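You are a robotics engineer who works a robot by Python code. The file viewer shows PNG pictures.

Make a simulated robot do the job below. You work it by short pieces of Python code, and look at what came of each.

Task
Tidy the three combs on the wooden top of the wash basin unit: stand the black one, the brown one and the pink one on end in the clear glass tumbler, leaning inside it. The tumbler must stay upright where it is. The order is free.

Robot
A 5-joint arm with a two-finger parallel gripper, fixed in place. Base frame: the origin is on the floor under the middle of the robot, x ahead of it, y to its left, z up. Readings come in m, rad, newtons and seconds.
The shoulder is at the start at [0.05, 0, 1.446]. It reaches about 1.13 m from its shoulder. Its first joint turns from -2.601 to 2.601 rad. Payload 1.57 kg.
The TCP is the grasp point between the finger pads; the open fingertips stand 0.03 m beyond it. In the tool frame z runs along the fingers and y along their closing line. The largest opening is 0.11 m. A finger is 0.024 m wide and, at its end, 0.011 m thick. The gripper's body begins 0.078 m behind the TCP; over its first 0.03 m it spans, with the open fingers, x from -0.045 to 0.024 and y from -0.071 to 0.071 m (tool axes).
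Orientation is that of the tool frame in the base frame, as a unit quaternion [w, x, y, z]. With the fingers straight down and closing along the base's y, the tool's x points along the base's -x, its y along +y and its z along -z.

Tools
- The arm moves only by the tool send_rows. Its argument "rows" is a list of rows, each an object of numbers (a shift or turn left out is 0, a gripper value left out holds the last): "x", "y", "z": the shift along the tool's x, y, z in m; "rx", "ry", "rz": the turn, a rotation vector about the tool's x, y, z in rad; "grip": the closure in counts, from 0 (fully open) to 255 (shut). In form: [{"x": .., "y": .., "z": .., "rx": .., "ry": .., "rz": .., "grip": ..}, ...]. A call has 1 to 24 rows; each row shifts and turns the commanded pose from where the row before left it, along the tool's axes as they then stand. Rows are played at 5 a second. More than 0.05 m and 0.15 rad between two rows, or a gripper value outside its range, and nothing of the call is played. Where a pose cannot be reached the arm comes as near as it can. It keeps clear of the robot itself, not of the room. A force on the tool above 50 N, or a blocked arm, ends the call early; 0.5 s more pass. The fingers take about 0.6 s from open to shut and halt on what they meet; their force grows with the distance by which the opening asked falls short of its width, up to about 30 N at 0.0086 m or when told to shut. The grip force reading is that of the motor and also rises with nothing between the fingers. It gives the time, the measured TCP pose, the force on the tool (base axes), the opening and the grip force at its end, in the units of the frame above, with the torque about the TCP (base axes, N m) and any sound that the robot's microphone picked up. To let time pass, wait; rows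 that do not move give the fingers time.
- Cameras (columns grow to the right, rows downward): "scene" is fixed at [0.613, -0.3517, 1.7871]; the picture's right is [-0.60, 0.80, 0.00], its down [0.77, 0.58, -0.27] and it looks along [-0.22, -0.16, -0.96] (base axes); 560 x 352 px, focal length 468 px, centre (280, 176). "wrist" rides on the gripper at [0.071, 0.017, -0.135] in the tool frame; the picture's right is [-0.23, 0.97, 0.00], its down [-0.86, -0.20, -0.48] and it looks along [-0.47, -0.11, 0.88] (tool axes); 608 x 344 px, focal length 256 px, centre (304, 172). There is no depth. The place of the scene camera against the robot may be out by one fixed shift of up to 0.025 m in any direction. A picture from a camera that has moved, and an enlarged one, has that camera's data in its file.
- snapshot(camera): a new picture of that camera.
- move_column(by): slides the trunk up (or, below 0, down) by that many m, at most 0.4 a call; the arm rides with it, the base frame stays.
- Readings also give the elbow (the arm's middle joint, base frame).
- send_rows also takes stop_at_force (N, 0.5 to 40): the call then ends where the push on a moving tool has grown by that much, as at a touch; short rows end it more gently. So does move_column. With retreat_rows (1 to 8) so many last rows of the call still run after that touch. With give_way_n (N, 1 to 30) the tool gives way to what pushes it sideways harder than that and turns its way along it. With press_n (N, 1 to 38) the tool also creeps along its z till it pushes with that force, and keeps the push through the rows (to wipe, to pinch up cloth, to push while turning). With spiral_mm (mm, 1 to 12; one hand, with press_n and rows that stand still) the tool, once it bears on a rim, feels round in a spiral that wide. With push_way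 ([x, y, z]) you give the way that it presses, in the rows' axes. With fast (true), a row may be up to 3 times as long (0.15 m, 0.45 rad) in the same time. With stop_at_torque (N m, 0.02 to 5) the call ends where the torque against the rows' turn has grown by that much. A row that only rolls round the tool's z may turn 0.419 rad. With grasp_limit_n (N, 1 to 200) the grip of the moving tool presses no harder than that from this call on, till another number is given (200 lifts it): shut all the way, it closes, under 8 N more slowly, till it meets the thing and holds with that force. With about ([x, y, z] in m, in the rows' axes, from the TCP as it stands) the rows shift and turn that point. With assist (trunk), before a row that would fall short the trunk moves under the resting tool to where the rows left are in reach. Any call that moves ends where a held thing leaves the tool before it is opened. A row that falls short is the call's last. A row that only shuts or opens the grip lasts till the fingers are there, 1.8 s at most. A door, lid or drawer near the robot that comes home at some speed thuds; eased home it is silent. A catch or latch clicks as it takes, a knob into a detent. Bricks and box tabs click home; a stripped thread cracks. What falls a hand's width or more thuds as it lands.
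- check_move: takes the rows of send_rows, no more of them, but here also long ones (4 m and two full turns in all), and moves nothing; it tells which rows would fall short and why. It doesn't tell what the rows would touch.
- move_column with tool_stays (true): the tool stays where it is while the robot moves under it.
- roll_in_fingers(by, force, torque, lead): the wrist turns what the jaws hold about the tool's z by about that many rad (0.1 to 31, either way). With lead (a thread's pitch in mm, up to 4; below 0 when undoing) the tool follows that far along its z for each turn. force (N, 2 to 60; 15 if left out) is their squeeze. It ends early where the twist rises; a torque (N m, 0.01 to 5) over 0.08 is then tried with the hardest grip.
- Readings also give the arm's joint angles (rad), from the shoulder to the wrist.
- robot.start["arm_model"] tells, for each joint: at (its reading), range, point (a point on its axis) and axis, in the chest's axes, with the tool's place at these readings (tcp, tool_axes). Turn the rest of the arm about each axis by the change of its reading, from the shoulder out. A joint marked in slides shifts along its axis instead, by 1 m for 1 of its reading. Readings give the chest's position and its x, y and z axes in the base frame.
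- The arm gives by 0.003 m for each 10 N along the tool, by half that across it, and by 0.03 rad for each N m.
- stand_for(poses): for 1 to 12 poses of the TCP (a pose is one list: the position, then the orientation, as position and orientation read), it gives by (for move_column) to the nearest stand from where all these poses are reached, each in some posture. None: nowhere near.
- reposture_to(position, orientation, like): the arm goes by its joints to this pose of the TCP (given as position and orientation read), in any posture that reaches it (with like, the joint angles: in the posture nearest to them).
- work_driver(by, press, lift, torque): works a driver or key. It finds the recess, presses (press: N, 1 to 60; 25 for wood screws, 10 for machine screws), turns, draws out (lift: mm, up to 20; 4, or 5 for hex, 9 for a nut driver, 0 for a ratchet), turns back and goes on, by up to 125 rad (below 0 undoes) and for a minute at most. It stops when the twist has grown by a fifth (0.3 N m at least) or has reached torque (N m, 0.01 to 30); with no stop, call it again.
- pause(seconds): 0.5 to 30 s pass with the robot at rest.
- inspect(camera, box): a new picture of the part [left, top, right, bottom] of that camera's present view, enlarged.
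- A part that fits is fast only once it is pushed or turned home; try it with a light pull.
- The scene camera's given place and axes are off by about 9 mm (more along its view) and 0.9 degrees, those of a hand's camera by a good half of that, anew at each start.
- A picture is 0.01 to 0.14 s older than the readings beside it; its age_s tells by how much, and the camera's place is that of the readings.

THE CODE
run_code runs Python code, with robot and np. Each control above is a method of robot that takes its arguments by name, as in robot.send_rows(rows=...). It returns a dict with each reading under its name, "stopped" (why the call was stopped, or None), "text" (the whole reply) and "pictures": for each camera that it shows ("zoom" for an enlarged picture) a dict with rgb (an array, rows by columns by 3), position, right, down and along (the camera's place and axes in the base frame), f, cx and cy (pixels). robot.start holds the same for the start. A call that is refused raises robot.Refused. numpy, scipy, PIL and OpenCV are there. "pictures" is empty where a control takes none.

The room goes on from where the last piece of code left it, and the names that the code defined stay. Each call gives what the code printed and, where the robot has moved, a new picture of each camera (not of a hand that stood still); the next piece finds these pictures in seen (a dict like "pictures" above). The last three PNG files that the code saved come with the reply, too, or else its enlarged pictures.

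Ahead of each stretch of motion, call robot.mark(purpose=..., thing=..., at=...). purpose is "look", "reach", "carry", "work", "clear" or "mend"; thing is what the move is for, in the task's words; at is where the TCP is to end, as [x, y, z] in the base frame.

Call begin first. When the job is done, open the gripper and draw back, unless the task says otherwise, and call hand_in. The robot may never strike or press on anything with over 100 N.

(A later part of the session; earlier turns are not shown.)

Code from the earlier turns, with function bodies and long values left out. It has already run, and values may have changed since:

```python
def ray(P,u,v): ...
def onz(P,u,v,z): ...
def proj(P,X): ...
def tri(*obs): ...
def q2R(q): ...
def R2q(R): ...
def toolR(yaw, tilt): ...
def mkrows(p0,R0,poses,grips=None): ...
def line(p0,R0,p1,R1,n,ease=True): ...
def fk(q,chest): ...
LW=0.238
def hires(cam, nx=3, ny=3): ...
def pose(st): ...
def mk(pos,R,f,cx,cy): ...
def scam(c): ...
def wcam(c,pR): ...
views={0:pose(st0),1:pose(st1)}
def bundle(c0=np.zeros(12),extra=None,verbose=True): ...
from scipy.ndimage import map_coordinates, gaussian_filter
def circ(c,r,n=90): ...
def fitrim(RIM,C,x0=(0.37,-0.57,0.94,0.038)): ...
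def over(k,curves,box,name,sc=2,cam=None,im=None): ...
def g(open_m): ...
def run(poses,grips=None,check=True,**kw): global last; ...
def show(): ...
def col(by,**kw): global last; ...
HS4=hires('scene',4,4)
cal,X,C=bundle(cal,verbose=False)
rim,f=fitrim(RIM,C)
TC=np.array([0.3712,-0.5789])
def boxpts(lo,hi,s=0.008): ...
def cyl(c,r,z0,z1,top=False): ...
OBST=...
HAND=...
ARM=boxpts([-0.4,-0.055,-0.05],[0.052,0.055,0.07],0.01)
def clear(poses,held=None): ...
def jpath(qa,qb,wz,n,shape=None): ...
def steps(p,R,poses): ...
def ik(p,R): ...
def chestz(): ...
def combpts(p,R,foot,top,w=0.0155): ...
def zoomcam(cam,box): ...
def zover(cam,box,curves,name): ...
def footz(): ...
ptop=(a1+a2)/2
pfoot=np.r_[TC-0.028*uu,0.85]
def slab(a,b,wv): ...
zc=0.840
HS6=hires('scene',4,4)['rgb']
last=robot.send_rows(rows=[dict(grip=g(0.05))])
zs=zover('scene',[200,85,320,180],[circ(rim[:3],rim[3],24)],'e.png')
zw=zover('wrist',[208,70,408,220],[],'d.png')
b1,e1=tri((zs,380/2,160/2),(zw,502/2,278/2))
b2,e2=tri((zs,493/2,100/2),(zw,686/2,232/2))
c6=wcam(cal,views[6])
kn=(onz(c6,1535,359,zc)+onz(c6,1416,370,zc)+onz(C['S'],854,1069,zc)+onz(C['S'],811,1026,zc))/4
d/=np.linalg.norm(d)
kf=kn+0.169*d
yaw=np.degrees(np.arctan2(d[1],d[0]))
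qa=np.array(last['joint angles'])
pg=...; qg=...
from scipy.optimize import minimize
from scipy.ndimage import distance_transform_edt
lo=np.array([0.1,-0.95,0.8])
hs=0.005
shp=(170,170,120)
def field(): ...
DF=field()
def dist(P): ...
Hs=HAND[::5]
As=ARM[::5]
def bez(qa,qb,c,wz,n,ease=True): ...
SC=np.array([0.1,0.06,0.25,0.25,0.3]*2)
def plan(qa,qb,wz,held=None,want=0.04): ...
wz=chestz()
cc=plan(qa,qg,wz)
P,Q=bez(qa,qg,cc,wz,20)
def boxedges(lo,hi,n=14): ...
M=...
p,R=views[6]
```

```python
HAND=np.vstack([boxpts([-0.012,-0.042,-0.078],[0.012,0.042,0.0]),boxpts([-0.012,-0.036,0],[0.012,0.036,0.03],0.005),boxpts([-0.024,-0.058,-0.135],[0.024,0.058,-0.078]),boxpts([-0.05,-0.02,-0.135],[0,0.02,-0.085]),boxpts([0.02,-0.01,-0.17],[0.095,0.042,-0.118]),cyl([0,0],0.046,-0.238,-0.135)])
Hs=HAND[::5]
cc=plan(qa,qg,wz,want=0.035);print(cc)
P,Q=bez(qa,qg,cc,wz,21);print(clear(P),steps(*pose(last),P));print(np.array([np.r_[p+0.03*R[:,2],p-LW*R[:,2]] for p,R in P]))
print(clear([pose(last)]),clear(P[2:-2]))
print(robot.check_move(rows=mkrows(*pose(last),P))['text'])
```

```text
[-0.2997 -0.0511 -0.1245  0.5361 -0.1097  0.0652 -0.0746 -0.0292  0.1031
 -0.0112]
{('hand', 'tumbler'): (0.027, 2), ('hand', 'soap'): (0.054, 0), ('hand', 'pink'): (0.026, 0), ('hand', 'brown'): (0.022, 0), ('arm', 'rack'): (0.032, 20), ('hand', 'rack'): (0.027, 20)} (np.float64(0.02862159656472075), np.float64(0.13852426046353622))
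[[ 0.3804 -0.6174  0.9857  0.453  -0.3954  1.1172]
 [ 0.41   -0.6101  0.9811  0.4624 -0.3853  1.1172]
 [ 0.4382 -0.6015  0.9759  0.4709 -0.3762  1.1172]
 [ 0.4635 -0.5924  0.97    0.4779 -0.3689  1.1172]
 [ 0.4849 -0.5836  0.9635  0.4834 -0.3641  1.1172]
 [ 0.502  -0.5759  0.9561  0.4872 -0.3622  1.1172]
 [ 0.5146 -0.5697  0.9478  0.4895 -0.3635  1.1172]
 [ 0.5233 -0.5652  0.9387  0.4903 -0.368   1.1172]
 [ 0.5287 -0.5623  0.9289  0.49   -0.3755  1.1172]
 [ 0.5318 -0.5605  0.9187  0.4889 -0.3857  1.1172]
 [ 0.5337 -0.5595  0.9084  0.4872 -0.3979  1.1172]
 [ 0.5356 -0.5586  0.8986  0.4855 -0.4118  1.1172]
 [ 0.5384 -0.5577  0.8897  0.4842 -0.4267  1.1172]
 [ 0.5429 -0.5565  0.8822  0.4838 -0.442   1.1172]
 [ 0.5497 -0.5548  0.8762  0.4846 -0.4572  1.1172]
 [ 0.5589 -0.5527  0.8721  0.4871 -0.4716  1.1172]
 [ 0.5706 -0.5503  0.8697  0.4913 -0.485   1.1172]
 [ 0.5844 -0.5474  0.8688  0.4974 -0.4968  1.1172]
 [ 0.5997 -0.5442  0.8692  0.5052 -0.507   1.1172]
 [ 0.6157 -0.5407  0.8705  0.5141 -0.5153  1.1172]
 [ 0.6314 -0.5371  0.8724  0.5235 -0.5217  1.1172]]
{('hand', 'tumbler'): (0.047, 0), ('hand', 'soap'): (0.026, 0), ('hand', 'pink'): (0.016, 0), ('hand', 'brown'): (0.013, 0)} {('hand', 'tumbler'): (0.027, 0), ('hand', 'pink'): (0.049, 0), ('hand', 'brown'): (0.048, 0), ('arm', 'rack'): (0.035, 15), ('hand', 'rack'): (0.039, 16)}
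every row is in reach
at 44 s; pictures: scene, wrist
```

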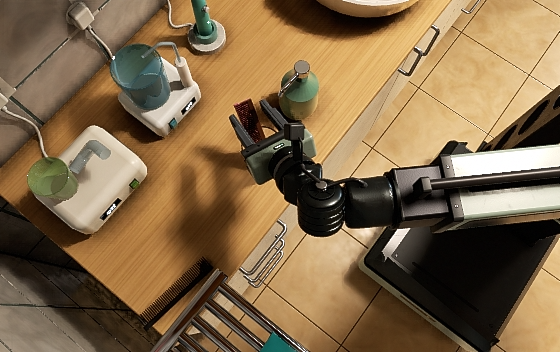

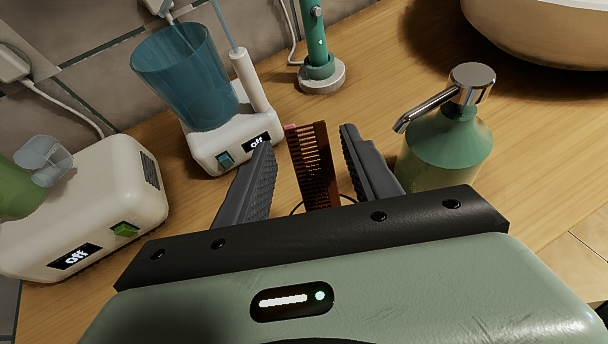

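```python
robot.mark(purpose='reach',thing='black comb',at=[float(v) for v in pg])
run(P,check=False)
zw=zover('wrist',[208,70,408,220],[np.array([kn+s*0.0155*np.array([-d[1],d[0],0])+t*d for s in (-1,1) for t in (0,0.04,0.08)])],'d.png')
zs=zover('scene',[205,92,315,185],[circ(rim[:3],rim[3],24)],'e.png')
```

```text
{'t': 49.1, 'stopped': None, 'position': [0.6198, -0.5369, 0.8998], 'wrist_force': [-0.7, -0.7, -0.4], 'finger_gap': 0.0502, 'grasp_force': 0.1, 'joint angles': [0.833, 0.0, 0.0, 0.187, 0.267, -1.255, -0.733], 'trunk travel left (down, up)': [-0.612, 0.358]} fk [ 0.6194 -0.5376  0.899 ]
at 49 s; pictures: scene, wrist, d.png, e.png
```

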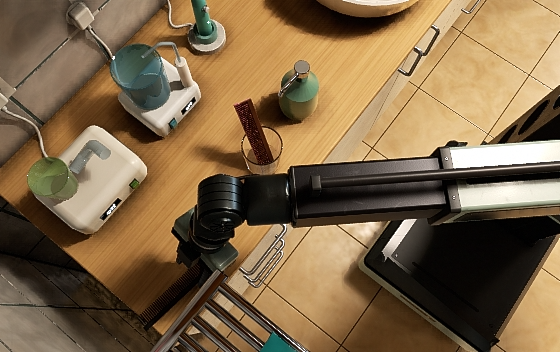

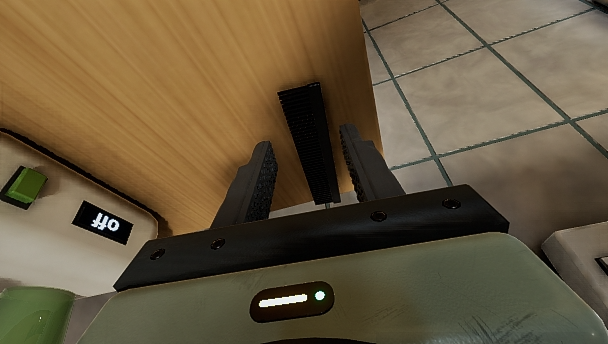

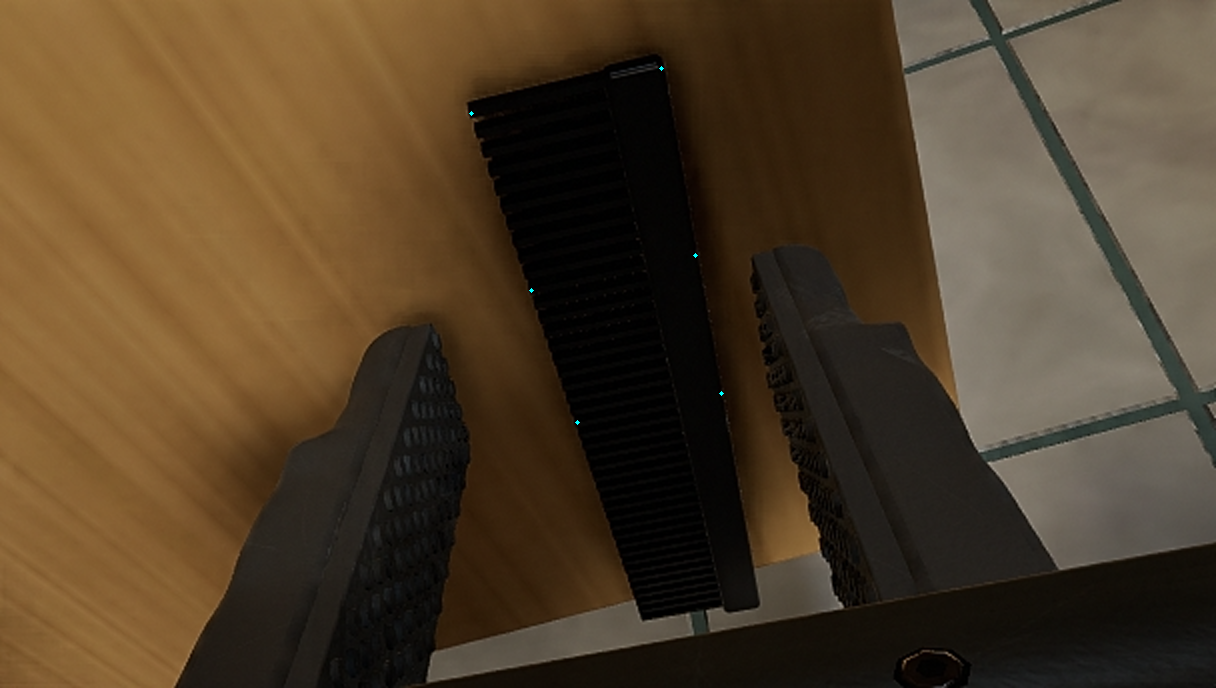

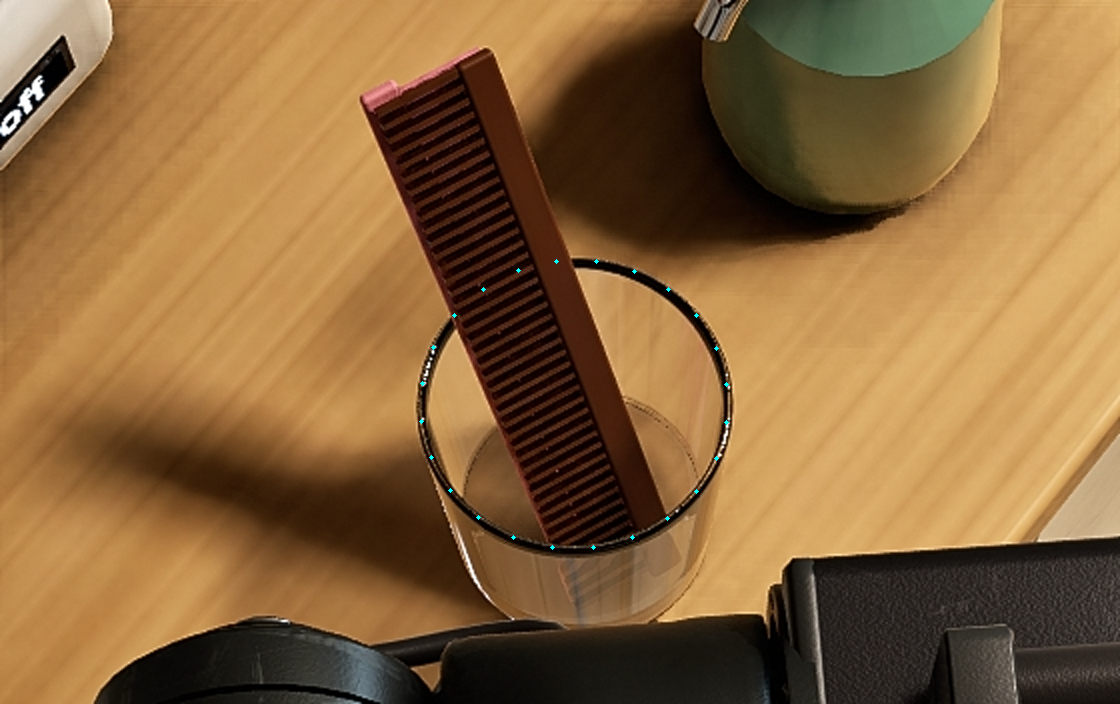

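```python
col(-0.0285,stop_at_force=3)
zw=zover('wrist',[208,90,408,220],[],'d.png')
```

```text
{'t': 51.6, 'stopped': 'the force on the tool changed by as much as was asked; the commanded pose is now the measured one', 'position': [0.6205, -0.5377, 0.8719], 'wrist_force': [1.3, -1.4, 4.2], 'finger_gap': 0.0502, 'grasp_force': 0.0, 'joint angles': [0.833, 0.0, 0.0, 0.187, 0.271, -1.255, -0.733], 'trunk travel left (down, up)': [-0.586, 0.384]} fk [ 0.6201 -0.537   0.8732]
at 52 s; pictures: scene, wrist, d.png
```

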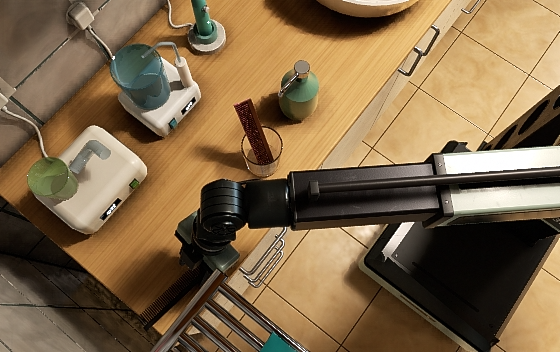

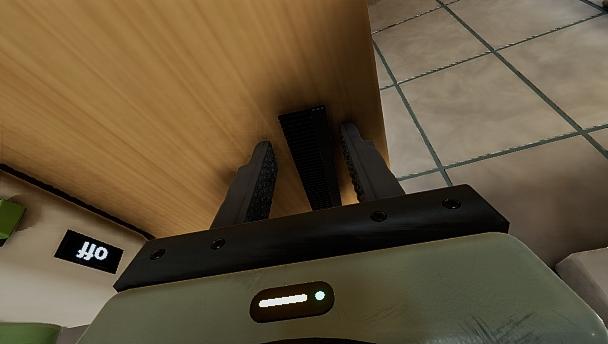

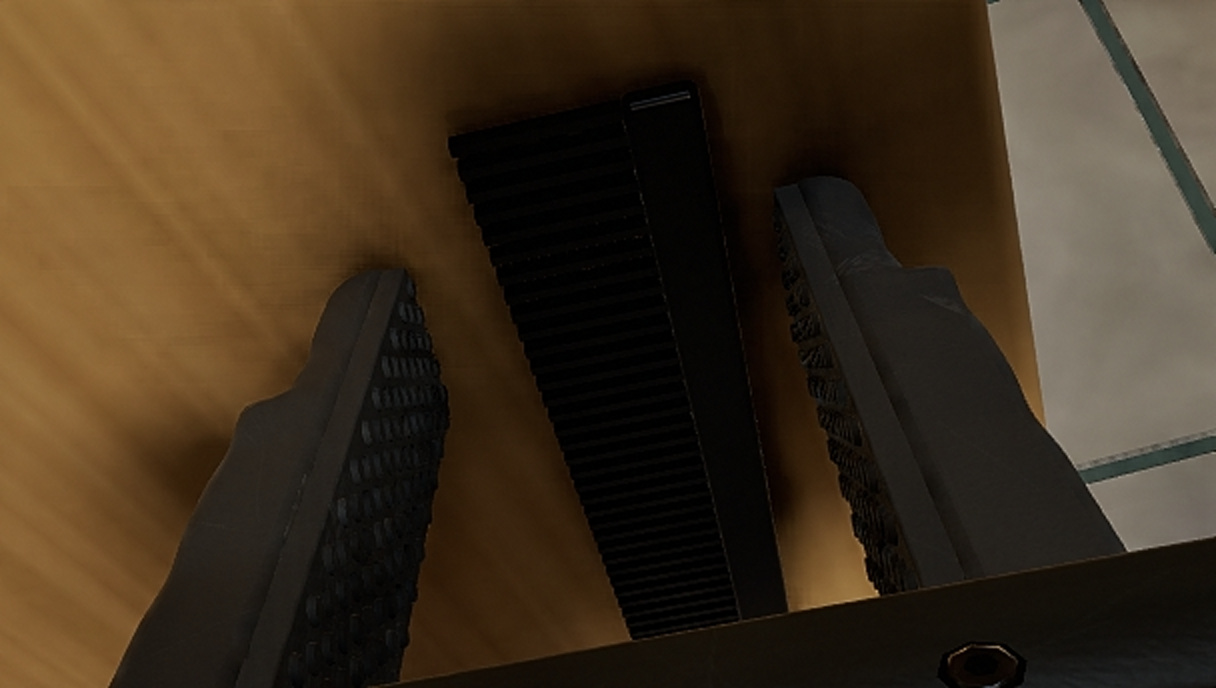

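```python
last=robot.send_rows(rows=[dict(grip=255)],grasp_limit_n=23);show()
zw0=zover('wrist',[208,90,408,220],[],'d.png')
assert 0.029<last['finger_gap']<0.034
p,R=pose(last)
foot_t=R.T@(kf+[0,0,0.003]-p);top_t=R.T@(kn+[0,0,0.003]-p);print(foot_t,top_t);foot_t[1]=0;top_t[1]=0
PSI=66;U=-np.array([np.cos(np.radians(PSI)),np.sin(np.radians(PSI))])
Rr=toolR(PSI,24-64);pr=np.r_[TC-0.021*U,0.874]-Rr@foot_t
qb,w=ik(pr,Rr);print(qb,w,pr)
robot.mark(purpose='carry',thing='black comb',at=[float(v) for v in pr])
col(0.022)
zw1=zover('wrist',[208,90,408,220],[],'e.png')
zs=zover('scene',[120,240,250,345],[combpts(*pose(last),foot_t,top_t)],'c2.png')
```

```text
{'t': 52.9, 'stopped': None, 'position': [0.6202, -0.5373, 0.8719], 'wrist_force': [-0.2, 0.4, 2.1], 'finger_gap': 0.0312, 'grasp_force': 20.9, 'joint angles': [0.833, 0.0, 0.0, 0.187, 0.272, -1.255, -0.737], 'trunk travel left (down, up)': [-0.586, 0.384]} fk [ 0.6203 -0.5369  0.8733]
[-0.127   0.0011  0.0889] [0.0277 0.0015 0.0209]
[ 0.8825  0.      0.      0.0714 -0.6438 -1.2793 -1.9365] [ 0.4256 -0.4567  1.2061] [ 0.3634 -0.5964  1.0238]
{'t': 53.9, 'stopped': None, 'position': [0.621, -0.5388, 0.8943], 'wrist_force': [0.4, -0.7, 0.0], 'finger_gap': 0.0312, 'grasp_force': 20.7, 'joint angles': [0.833, 0.0, 0.0, 0.188, 0.271, -1.255, -0.737], 'trunk travel left (down, up)': [-0.608, 0.362]} fk [ 0.6208 -0.5378  0.8952]
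at 54 s; pictures: scene, wrist, d.png, e.png, c2.png
```

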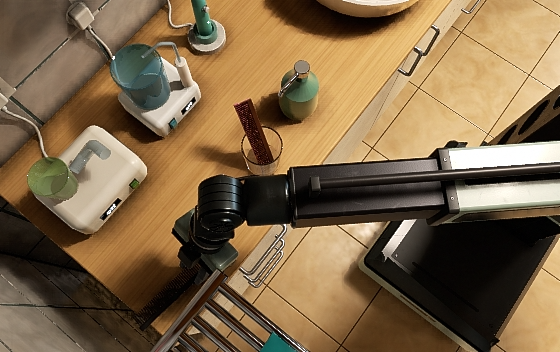

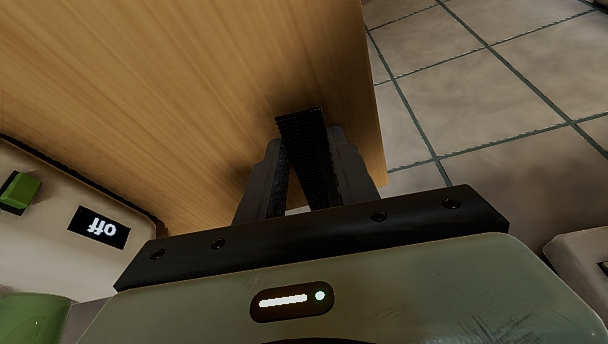

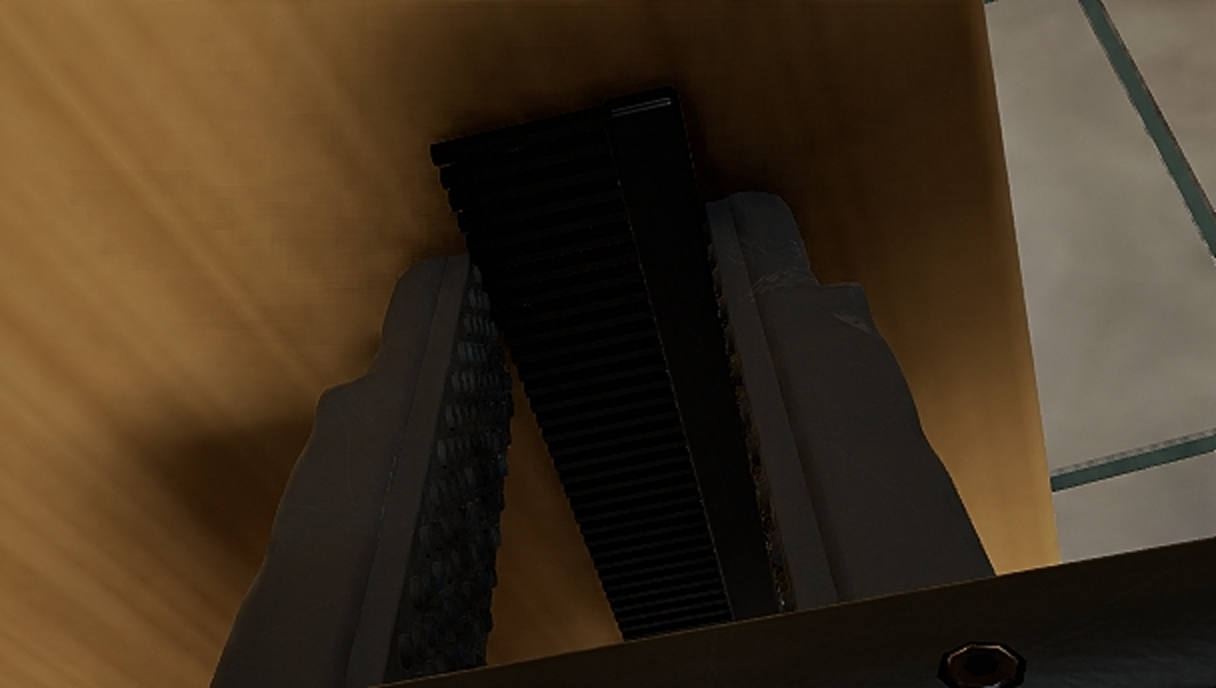

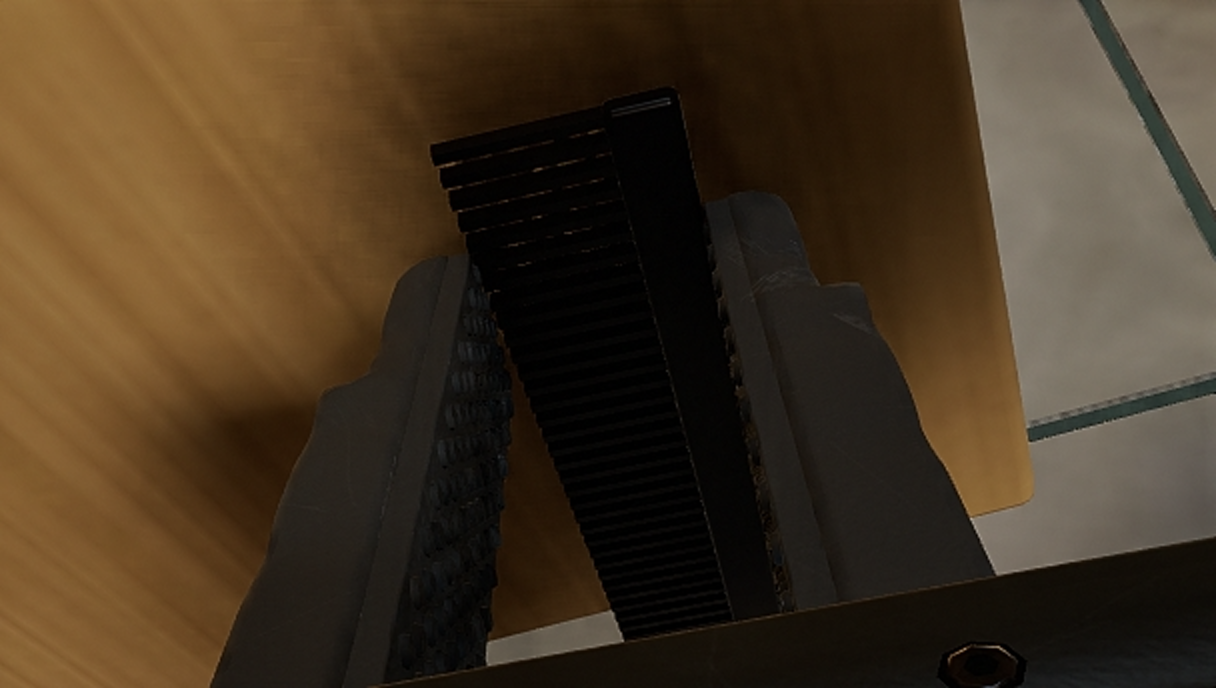

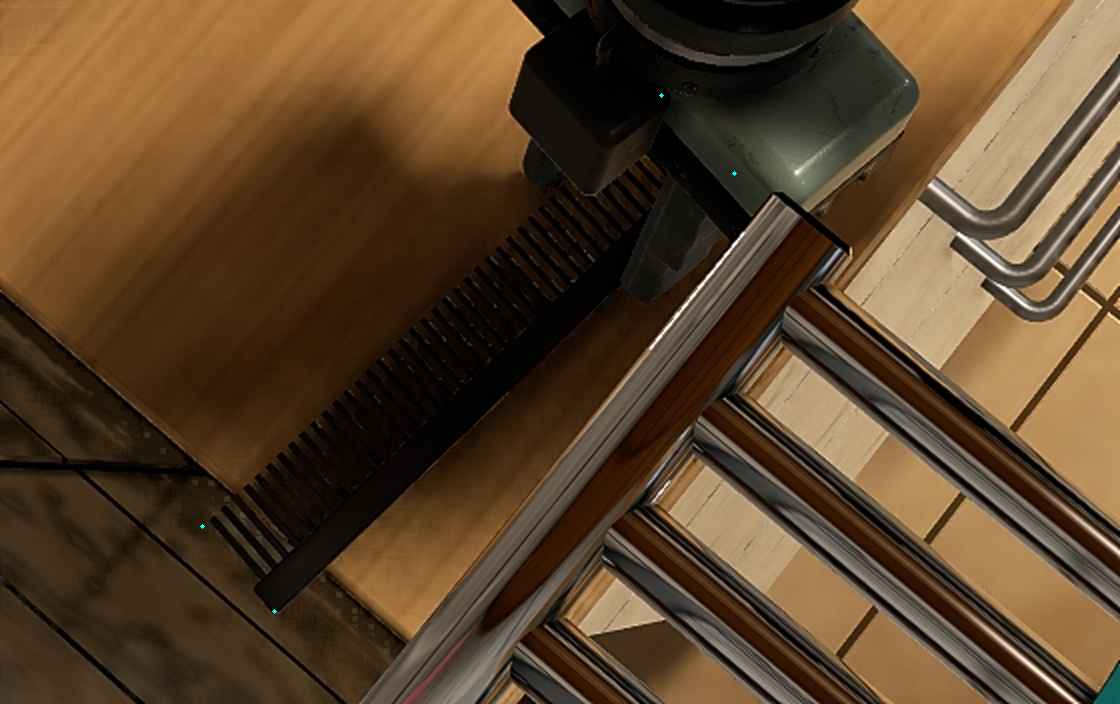

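```python
held=np.vstack([slab(foot_t+[0,0,t],top_t+[0,0,t],np.array([0,0.032,0])) for t in (-0.003,0.003)])
p,R=pose(last)
for off in ([-0.045,0,0],[-0.03,-0.035,0],[-0.045,-0.02,0]):
    p1=p+off;q1,w1=ik(p1,R)
    print(off,clear(line(p,R,p1,R,4),held),clear([fk(q1,[0,0,z]) for z in np.linspace(w1[2],1.31,16)],held))
for wz in (1.31,1.33):
    P=jpath(q1,qb,wz,17);print(wz,clear(P,held),steps(*fk(q1,[0,0,wz]),P))
print(np.array([p+R@foot_t for p,R in P]))
print(clear([fk(qb,[0,0,z]) for z in np.linspace(1.31,w[2],10)],held))
```

```text
[-0.045, 0, 0] {('hand', 'rack'): (0.035, 0), ('arm', 'rack'): (0.038, 0), ('hand', 'tumbler'): (0.058, 3)} {('hand', 'tumbler'): (0.058, 0), ('hand', 'rack'): (0.021, 15), ('arm', 'rack'): (0.067, 4), ('comb', 'rack'): (0.049, 15)}
[-0.03, -0.035, 0] {('hand', 'rack'): (0.037, 0), ('arm', 'rack'): (0.041, 0), ('hand', 'tumbler'): (0.058, 3)} {('hand', 'tumbler'): (0.058, 0), ('hand', 'rack'): (0.038, 11), ('arm', 'rack'): (0.077, 0)}
[-0.045, -0.02, 0] {('hand', 'rack'): (0.037, 0), ('arm', 'rack'): (0.041, 0), ('hand', 'tumbler'): (0.05, 3)} {('hand', 'tumbler'): (0.05, 0), ('hand', 'rack'): (0.034, 11), ('arm', 'rack'): (0.08, 4), ('comb', 'rack'): (0.068, 15)}
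1.31 {('hand', 'rack'): (0.044, 0), ('comb', 'rack'): (0.072, 0), ('comb', 'tumbler'): (0.036, 14), ('comb', 'pink'): (0.064, 16), ('comb', 'brown'): (0.061, 16), ('comb', 'soap'): (0.07, 16)} (np.float64(0.01624279591077564), np.float64(0.12066703924067532))
1.33 {('hand', 'rack'): (0.044, 0), ('comb', 'rack'): (0.069, 0), ('comb', 'tumbler'): (0.056, 14), ('comb', 'brown'): (0.073, 16), ('comb', 'soap'): (0.076, 16), ('comb', 'pink'): (0.076, 16)} (np.float64(0.01624279591077564), np.float64(0.12066703924067532))
[[ 0.7182 -0.5757  1.0759]
 [ 0.7077 -0.5718  1.0686]
 [ 0.6948 -0.5676  1.0601]
 [ 0.6795 -0.5632  1.0507]
 [ 0.6618 -0.5591  1.0408]
 [ 0.6417 -0.5553  1.0307]
 [ 0.6193 -0.5522  1.0208]
 [ 0.5951 -0.5499  1.0117]
 [ 0.5692 -0.5486  1.0038]
 [ 0.5423 -0.5481  0.9974]
 [ 0.5149 -0.5485  0.9928]
 [ 0.4878 -0.5497  0.99  ]
 [ 0.4616 -0.5514  0.9892]
 [ 0.437  -0.5535  0.99  ]
 [ 0.4148 -0.5557  0.9921]
 [ 0.3955 -0.5578  0.995 ]
 [ 0.3797 -0.5597  0.9981]]
{('comb', 'tumbler'): (0.011, 9), ('comb', 'soap'): (0.048, 9), ('comb', 'pink'): (0.005, 9), ('comb', 'brown'): (0.002, 9), ('hand', 'soap'): (0.03, 9), ('hand', 'brown'): (0.026, 9), ('hand', 'pink'): (0.028, 9), ('hand', 'tumbler'): (0.061, 9)}
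at 54 s; pictures: none, as the robot has not moved
```

```python
p,R=pose(last)
run(line(p,R,p+[-0.035,-0.03,0],R,4))
col(1.31-chestz())
assert last['finger_gap']>0.029 and not last['stopped']
zs=zover('scene',[80,190,260,320],[combpts(*pose(last),foot_t,top_t)],'c2.png')
run(jpath(np.array(last['joint angles']),qb,chestz(),15))
zs=zover('scene',[190,75,330,185],[combpts(*pose(last),foot_t,top_t),circ(rim[:3],rim[3],24)],'e.png')
zw=zover('wrist',[208,90,408,220],[],'d.png')
print(pose(last)[0]+pose(last)[1]@foot_t, np.array(last['position'])+q2R(last['orientation'])@foot_t,TC-0.021*U)
```

```text
{'t': 55.0, 'stopped': None, 'position': [0.5861, -0.5674, 0.8949], 'wrist_force': [0.3, 0.0, -0.3], 'finger_gap': 0.0312, 'grasp_force': 21.1, 'joint angles': [0.899, 0.0, 0.0, 0.187, 0.293, -1.272, -0.803], 'trunk travel left (down, up)': [-0.608, 0.362]} fk [ 0.5851 -0.5672  0.8955]
{'t': 57.7, 'stopped': None, 'position': [0.5863, -0.5682, 1.0912], 'wrist_force': [0.8, 0.1, 0.2], 'finger_gap': 0.0312, 'grasp_force': 20.4, 'joint angles': [0.899, 0.0, 0.0, 0.187, 0.293, -1.272, -0.803], 'trunk travel left (down, up)': [-0.805, 0.165]} fk [ 0.5851 -0.5672  1.0925]
{'t': 61.3, 'stopped': None, 'position': [0.3642, -0.5964, 1.1273], 'wrist_force': [-0.5, 0.0, 0.3], 'finger_gap': 0.0312, 'grasp_force': 20.3, 'joint angles': [0.881, 0.0, 0.0, 0.072, -0.651, -1.283, -1.932], 'trunk travel left (down, up)': [-0.805, 0.165]} fk [ 0.363  -0.5967  1.1286]
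[ 0.3788 -0.5606  0.9787] [ 0.3799 -0.5602  0.9773] [ 0.3797 -0.5597]
at 61 s; pictures: scene, wrist, c2.png, e.png, d.png
```

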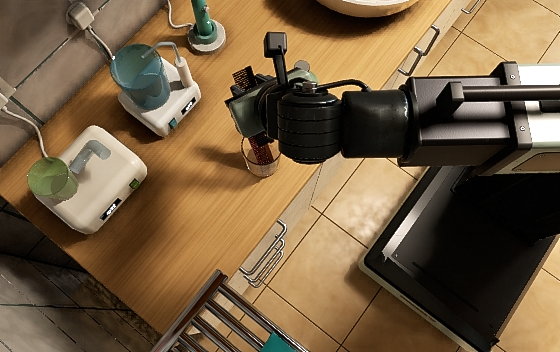

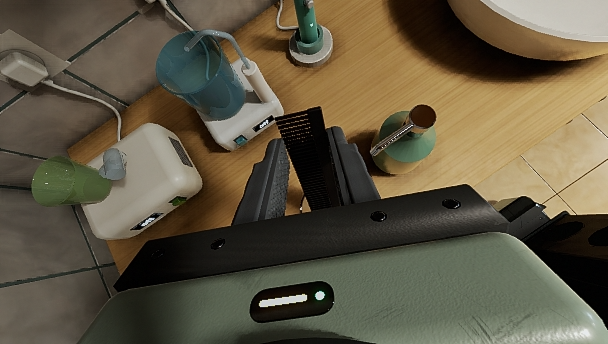

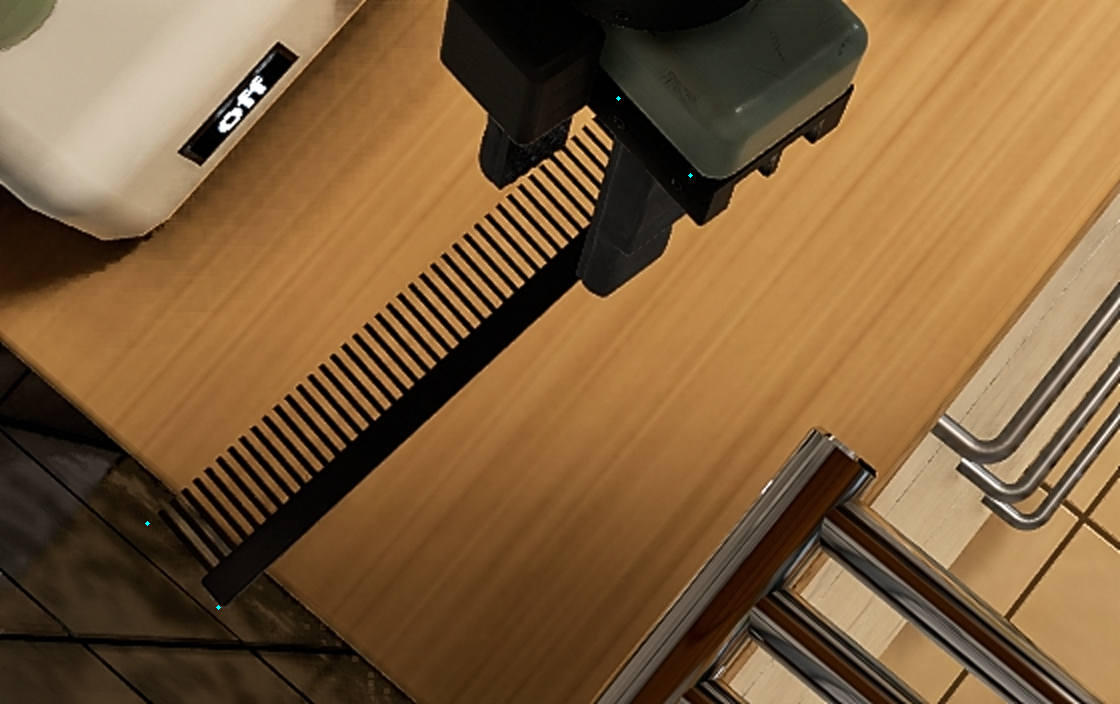

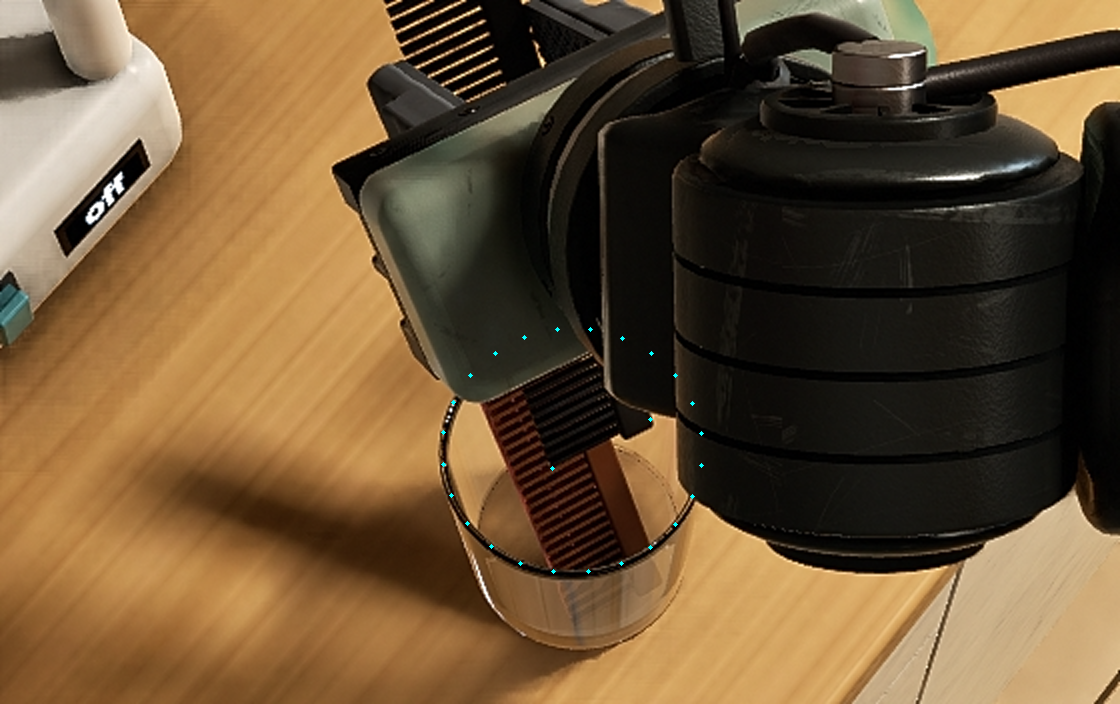

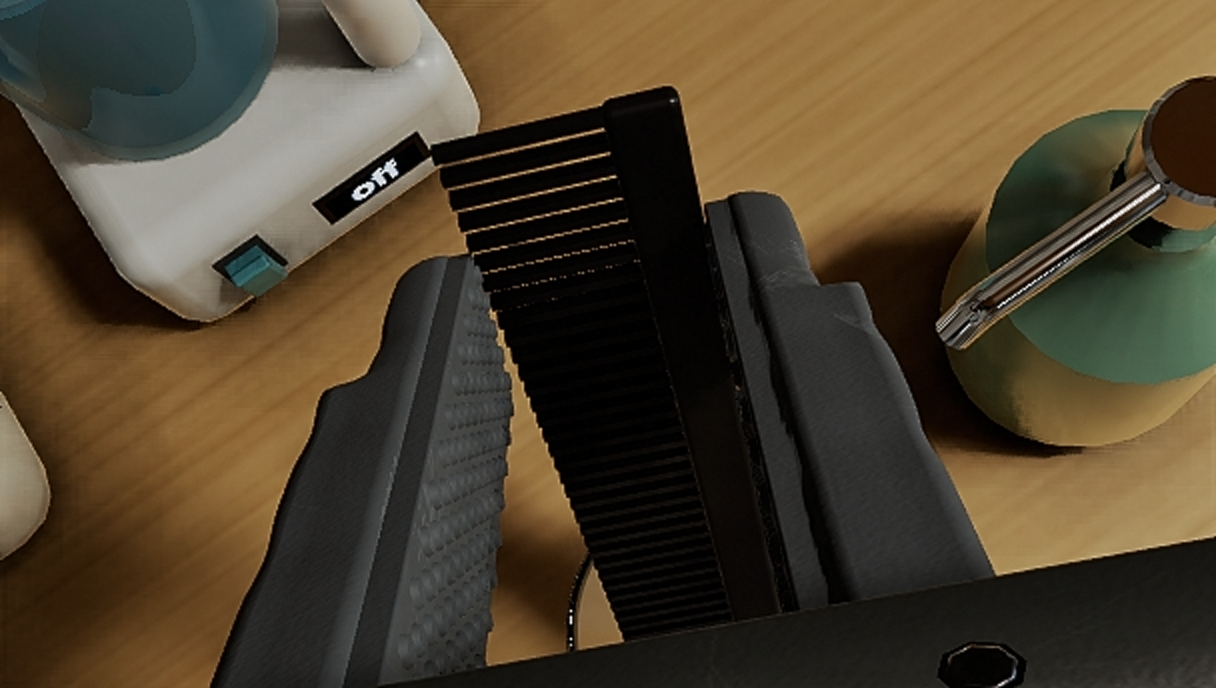

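```python
col(0.882-footz())
col(0.872-footz(),stop_at_force=1.5);print(footz())
zs=zover('scene',[200,85,320,185],[circ(rim[:3],rim[3],24)],'e.png')
zw=zover('wrist',[208,90,408,220],[],'d.png')
```

```text
{'t': 62.9, 'stopped': None, 'position': [0.3631, -0.5967, 1.0323], 'wrist_force': [0.1, 0.5, 0.6], 'finger_gap': 0.0312, 'grasp_force': 20.9, 'joint angles': [0.88, 0.0, 0.0, 0.072, -0.651, -1.283, -1.932], 'trunk travel left (down, up)': [-0.708, 0.262]} fk [ 0.3636 -0.5964  1.0316]
{'t': 64.0, 'stopped': None, 'position': [0.3635, -0.5958, 1.0204], 'wrist_force': [-0.1, 0.0, -0.1], 'finger_gap': 0.0312, 'grasp_force': 21.4, 'joint angles': [0.881, 0.0, 0.0, 0.072, -0.648, -1.283, -1.934], 'trunk travel left (down, up)': [-0.698, 0.272]} fk [ 0.3634 -0.5963  1.0212]
0.871367004256434
at 64 s; pictures: scene, wrist, e.png, d.png
```

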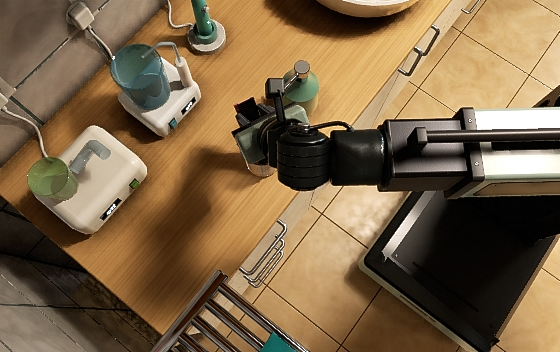

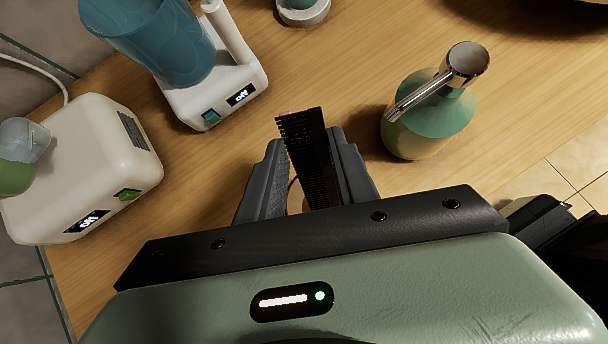

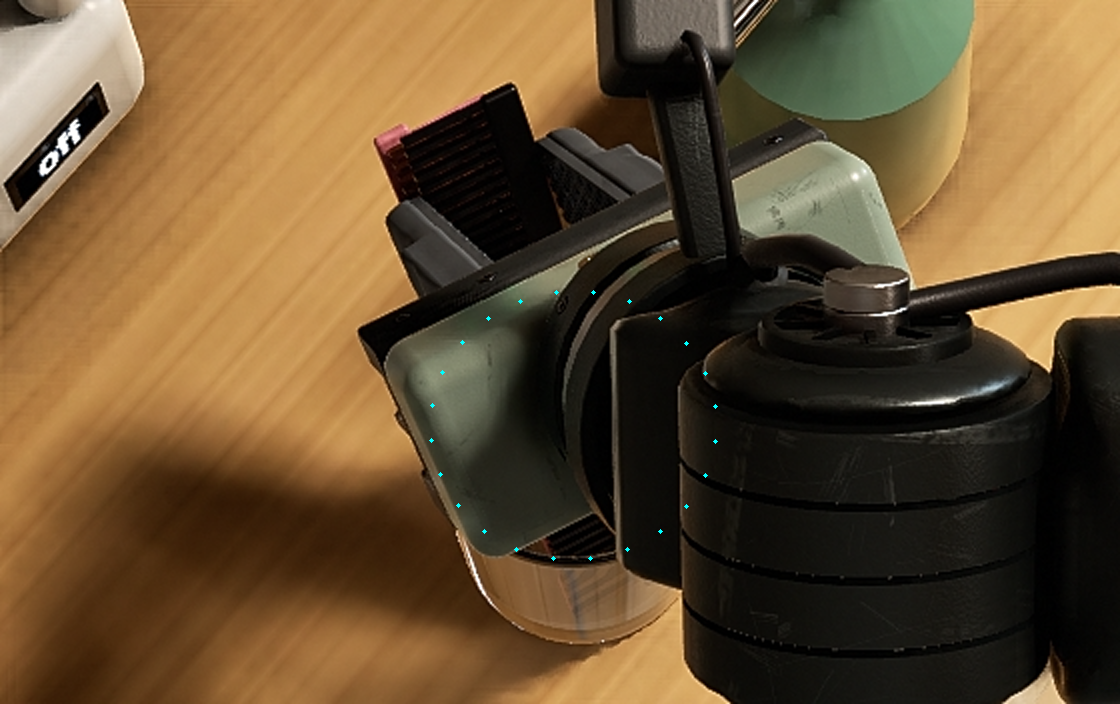

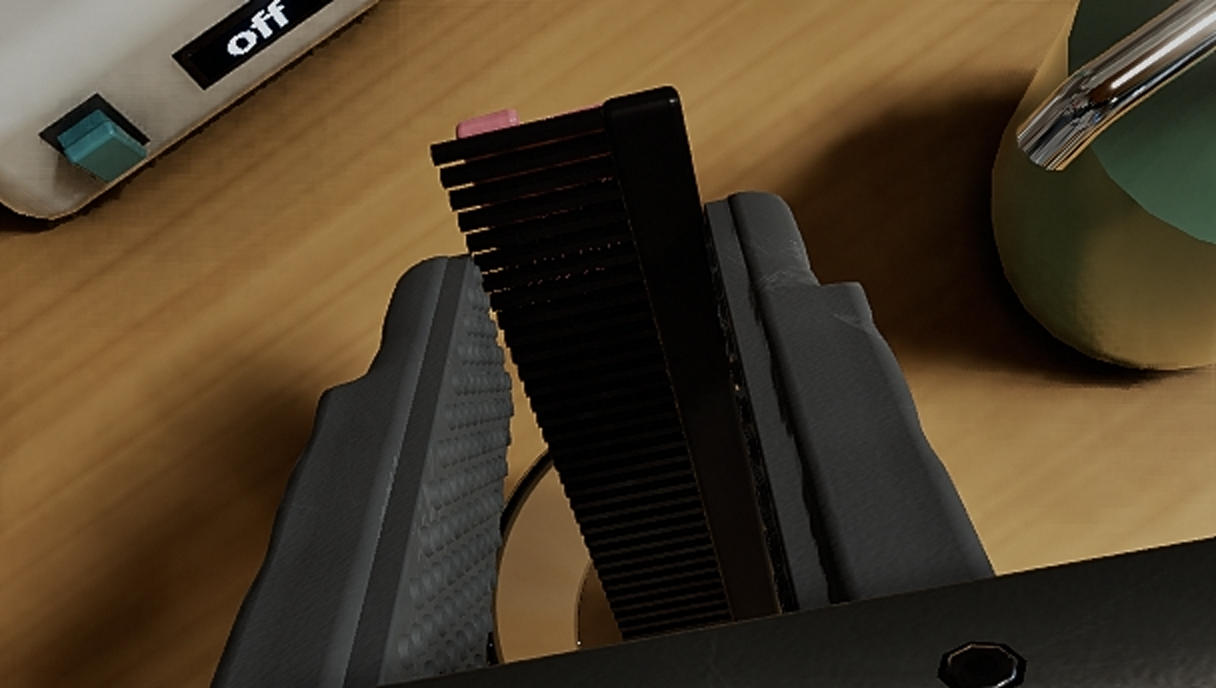

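```python
robot.mark(purpose='clear',thing='black comb',at=[float(v) for v in pose(last)[0]])
last=robot.send_rows(rows=[dict(grip=g(0.05))]);show()
zs=zover('scene',[200,85,320,185],[circ(rim[:3],rim[3],24)],'e.png')
zw=zover('wrist',[208,70,408,220],[],'d.png')
qa=np.array(last['joint angles']);qe=np.array([0.67,0,0,0.02,-0.75,-1.35,-1.75])
P=jpath(qa,qe,chestz(),8);print(clear(P),steps(*pose(last),P),P[-1][0]);print(proj(wcam(cal,P[-1]),np.array([[*TC,0.85],[*TC,0.93],ptop]))/4)
```

```text
{'t': 64.8, 'stopped': None, 'position': [0.3635, -0.5958, 1.0203], 'wrist_force': [-0.4, 0.4, 1.1], 'finger_gap': 0.05, 'grasp_force': 0.0, 'joint angles': [0.881, 0.0, 0.0, 0.072, -0.646, -1.283, -1.934], 'trunk travel left (down, up)': [-0.698, 0.272]} fk [ 0.3637 -0.5961  1.0209]
{('hand', 'tumbler'): (0.059, 0), ('hand', 'soap'): (0.036, 0), ('hand', 'pink'): (0.036, 0), ('hand', 'brown'): (0.034, 0), ('arm', 'rack'): (0.064, 7)} (np.float64(0.01793348494747709), np.float64(0.014063049871792542)) [ 0.4158 -0.4917  1.0332]
[[324.8923 134.7028]
 [316.8636 107.3848]
 [292.9816  14.4819]]
at 65 s; pictures: scene, wrist, e.png, d.png
```

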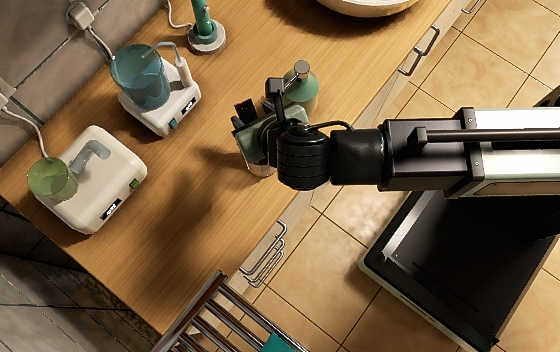

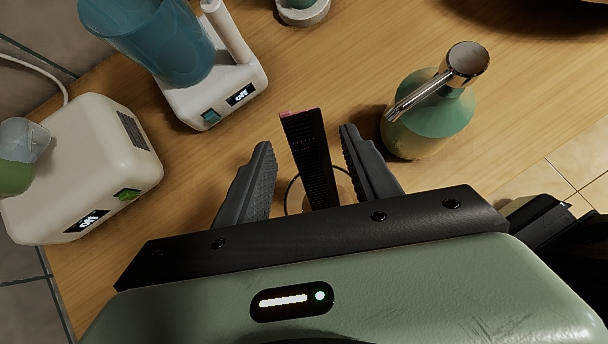

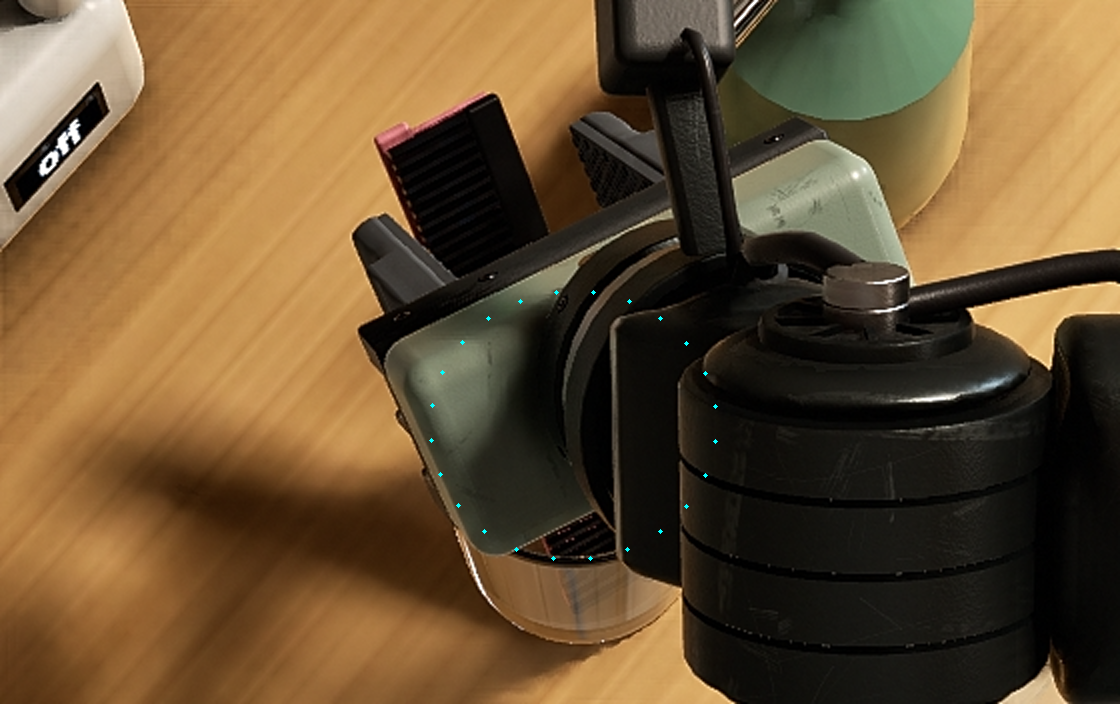

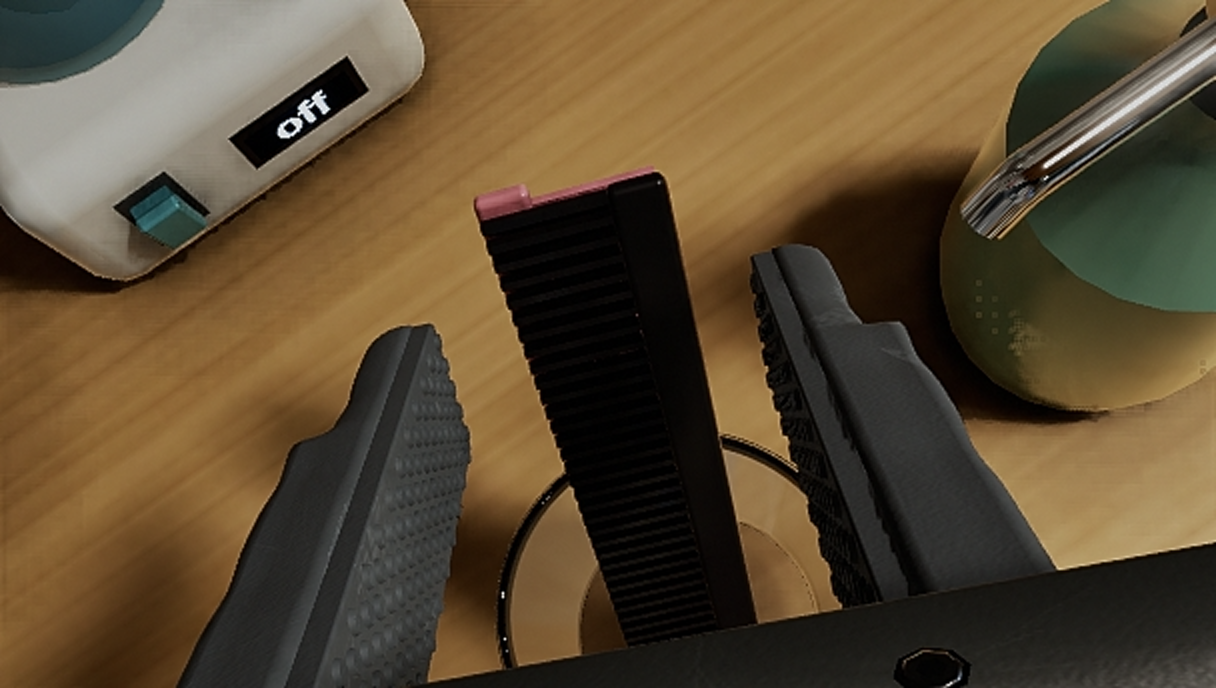

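```python
qe=np.array([0.62,0,0,0.02,-0.72,-1.33,-1.55])
P=jpath(qa,qe,chestz(),8);cl=clear(P);print(cl,P[-1][0]);print(proj(wcam(cal,P[-1]),np.array([[*TC,0.85],[*TC,0.93],ptop]))/4)
assert min(v[0] for v in cl.values())>0.03
robot.mark(purpose='clear',thing='black comb',at=[float(v) for v in P[-1][0]])
run(P,[None,None]+[0]*6,check=False)
zs=zover('scene',[205,88,315,185],[circ(rim[:3],rim[3],24)],'e.png')
uv=proj(wcam(cal,pose(last)),np.array([*TC,0.92]))/4
zw=zover('wrist',[int(uv[0]-130),0,int(uv[0]+130),150],[],'d.png')
```

```text
{('hand', 'tumbler'): (0.059, 0), ('hand', 'soap'): (0.039, 0), ('hand', 'pink'): (0.038, 0), ('hand', 'brown'): (0.036, 0), ('arm', 'rack'): (0.052, 7), ('hand', 'rack'): (0.069, 7)} [ 0.4471 -0.4707  1.0294]
[[345.2831  97.7899]
 [331.8686  65.8528]
 [294.3836 -29.3672]]
{'t': 66.9, 'stopped': None, 'position': [0.4454, -0.4715, 1.0295], 'wrist_force': [-0.3, -0.3, 0.1], 'finger_gap': 0.1096, 'grasp_force': 0.1, 'joint angles': [0.621, 0.0, 0.0, 0.019, -0.719, -1.328, -1.553], 'trunk travel left (down, up)': [-0.698, 0.272]} fk [ 0.4463 -0.4706  1.0293]
at 67 s; pictures: scene, wrist, e.png, d.png
```

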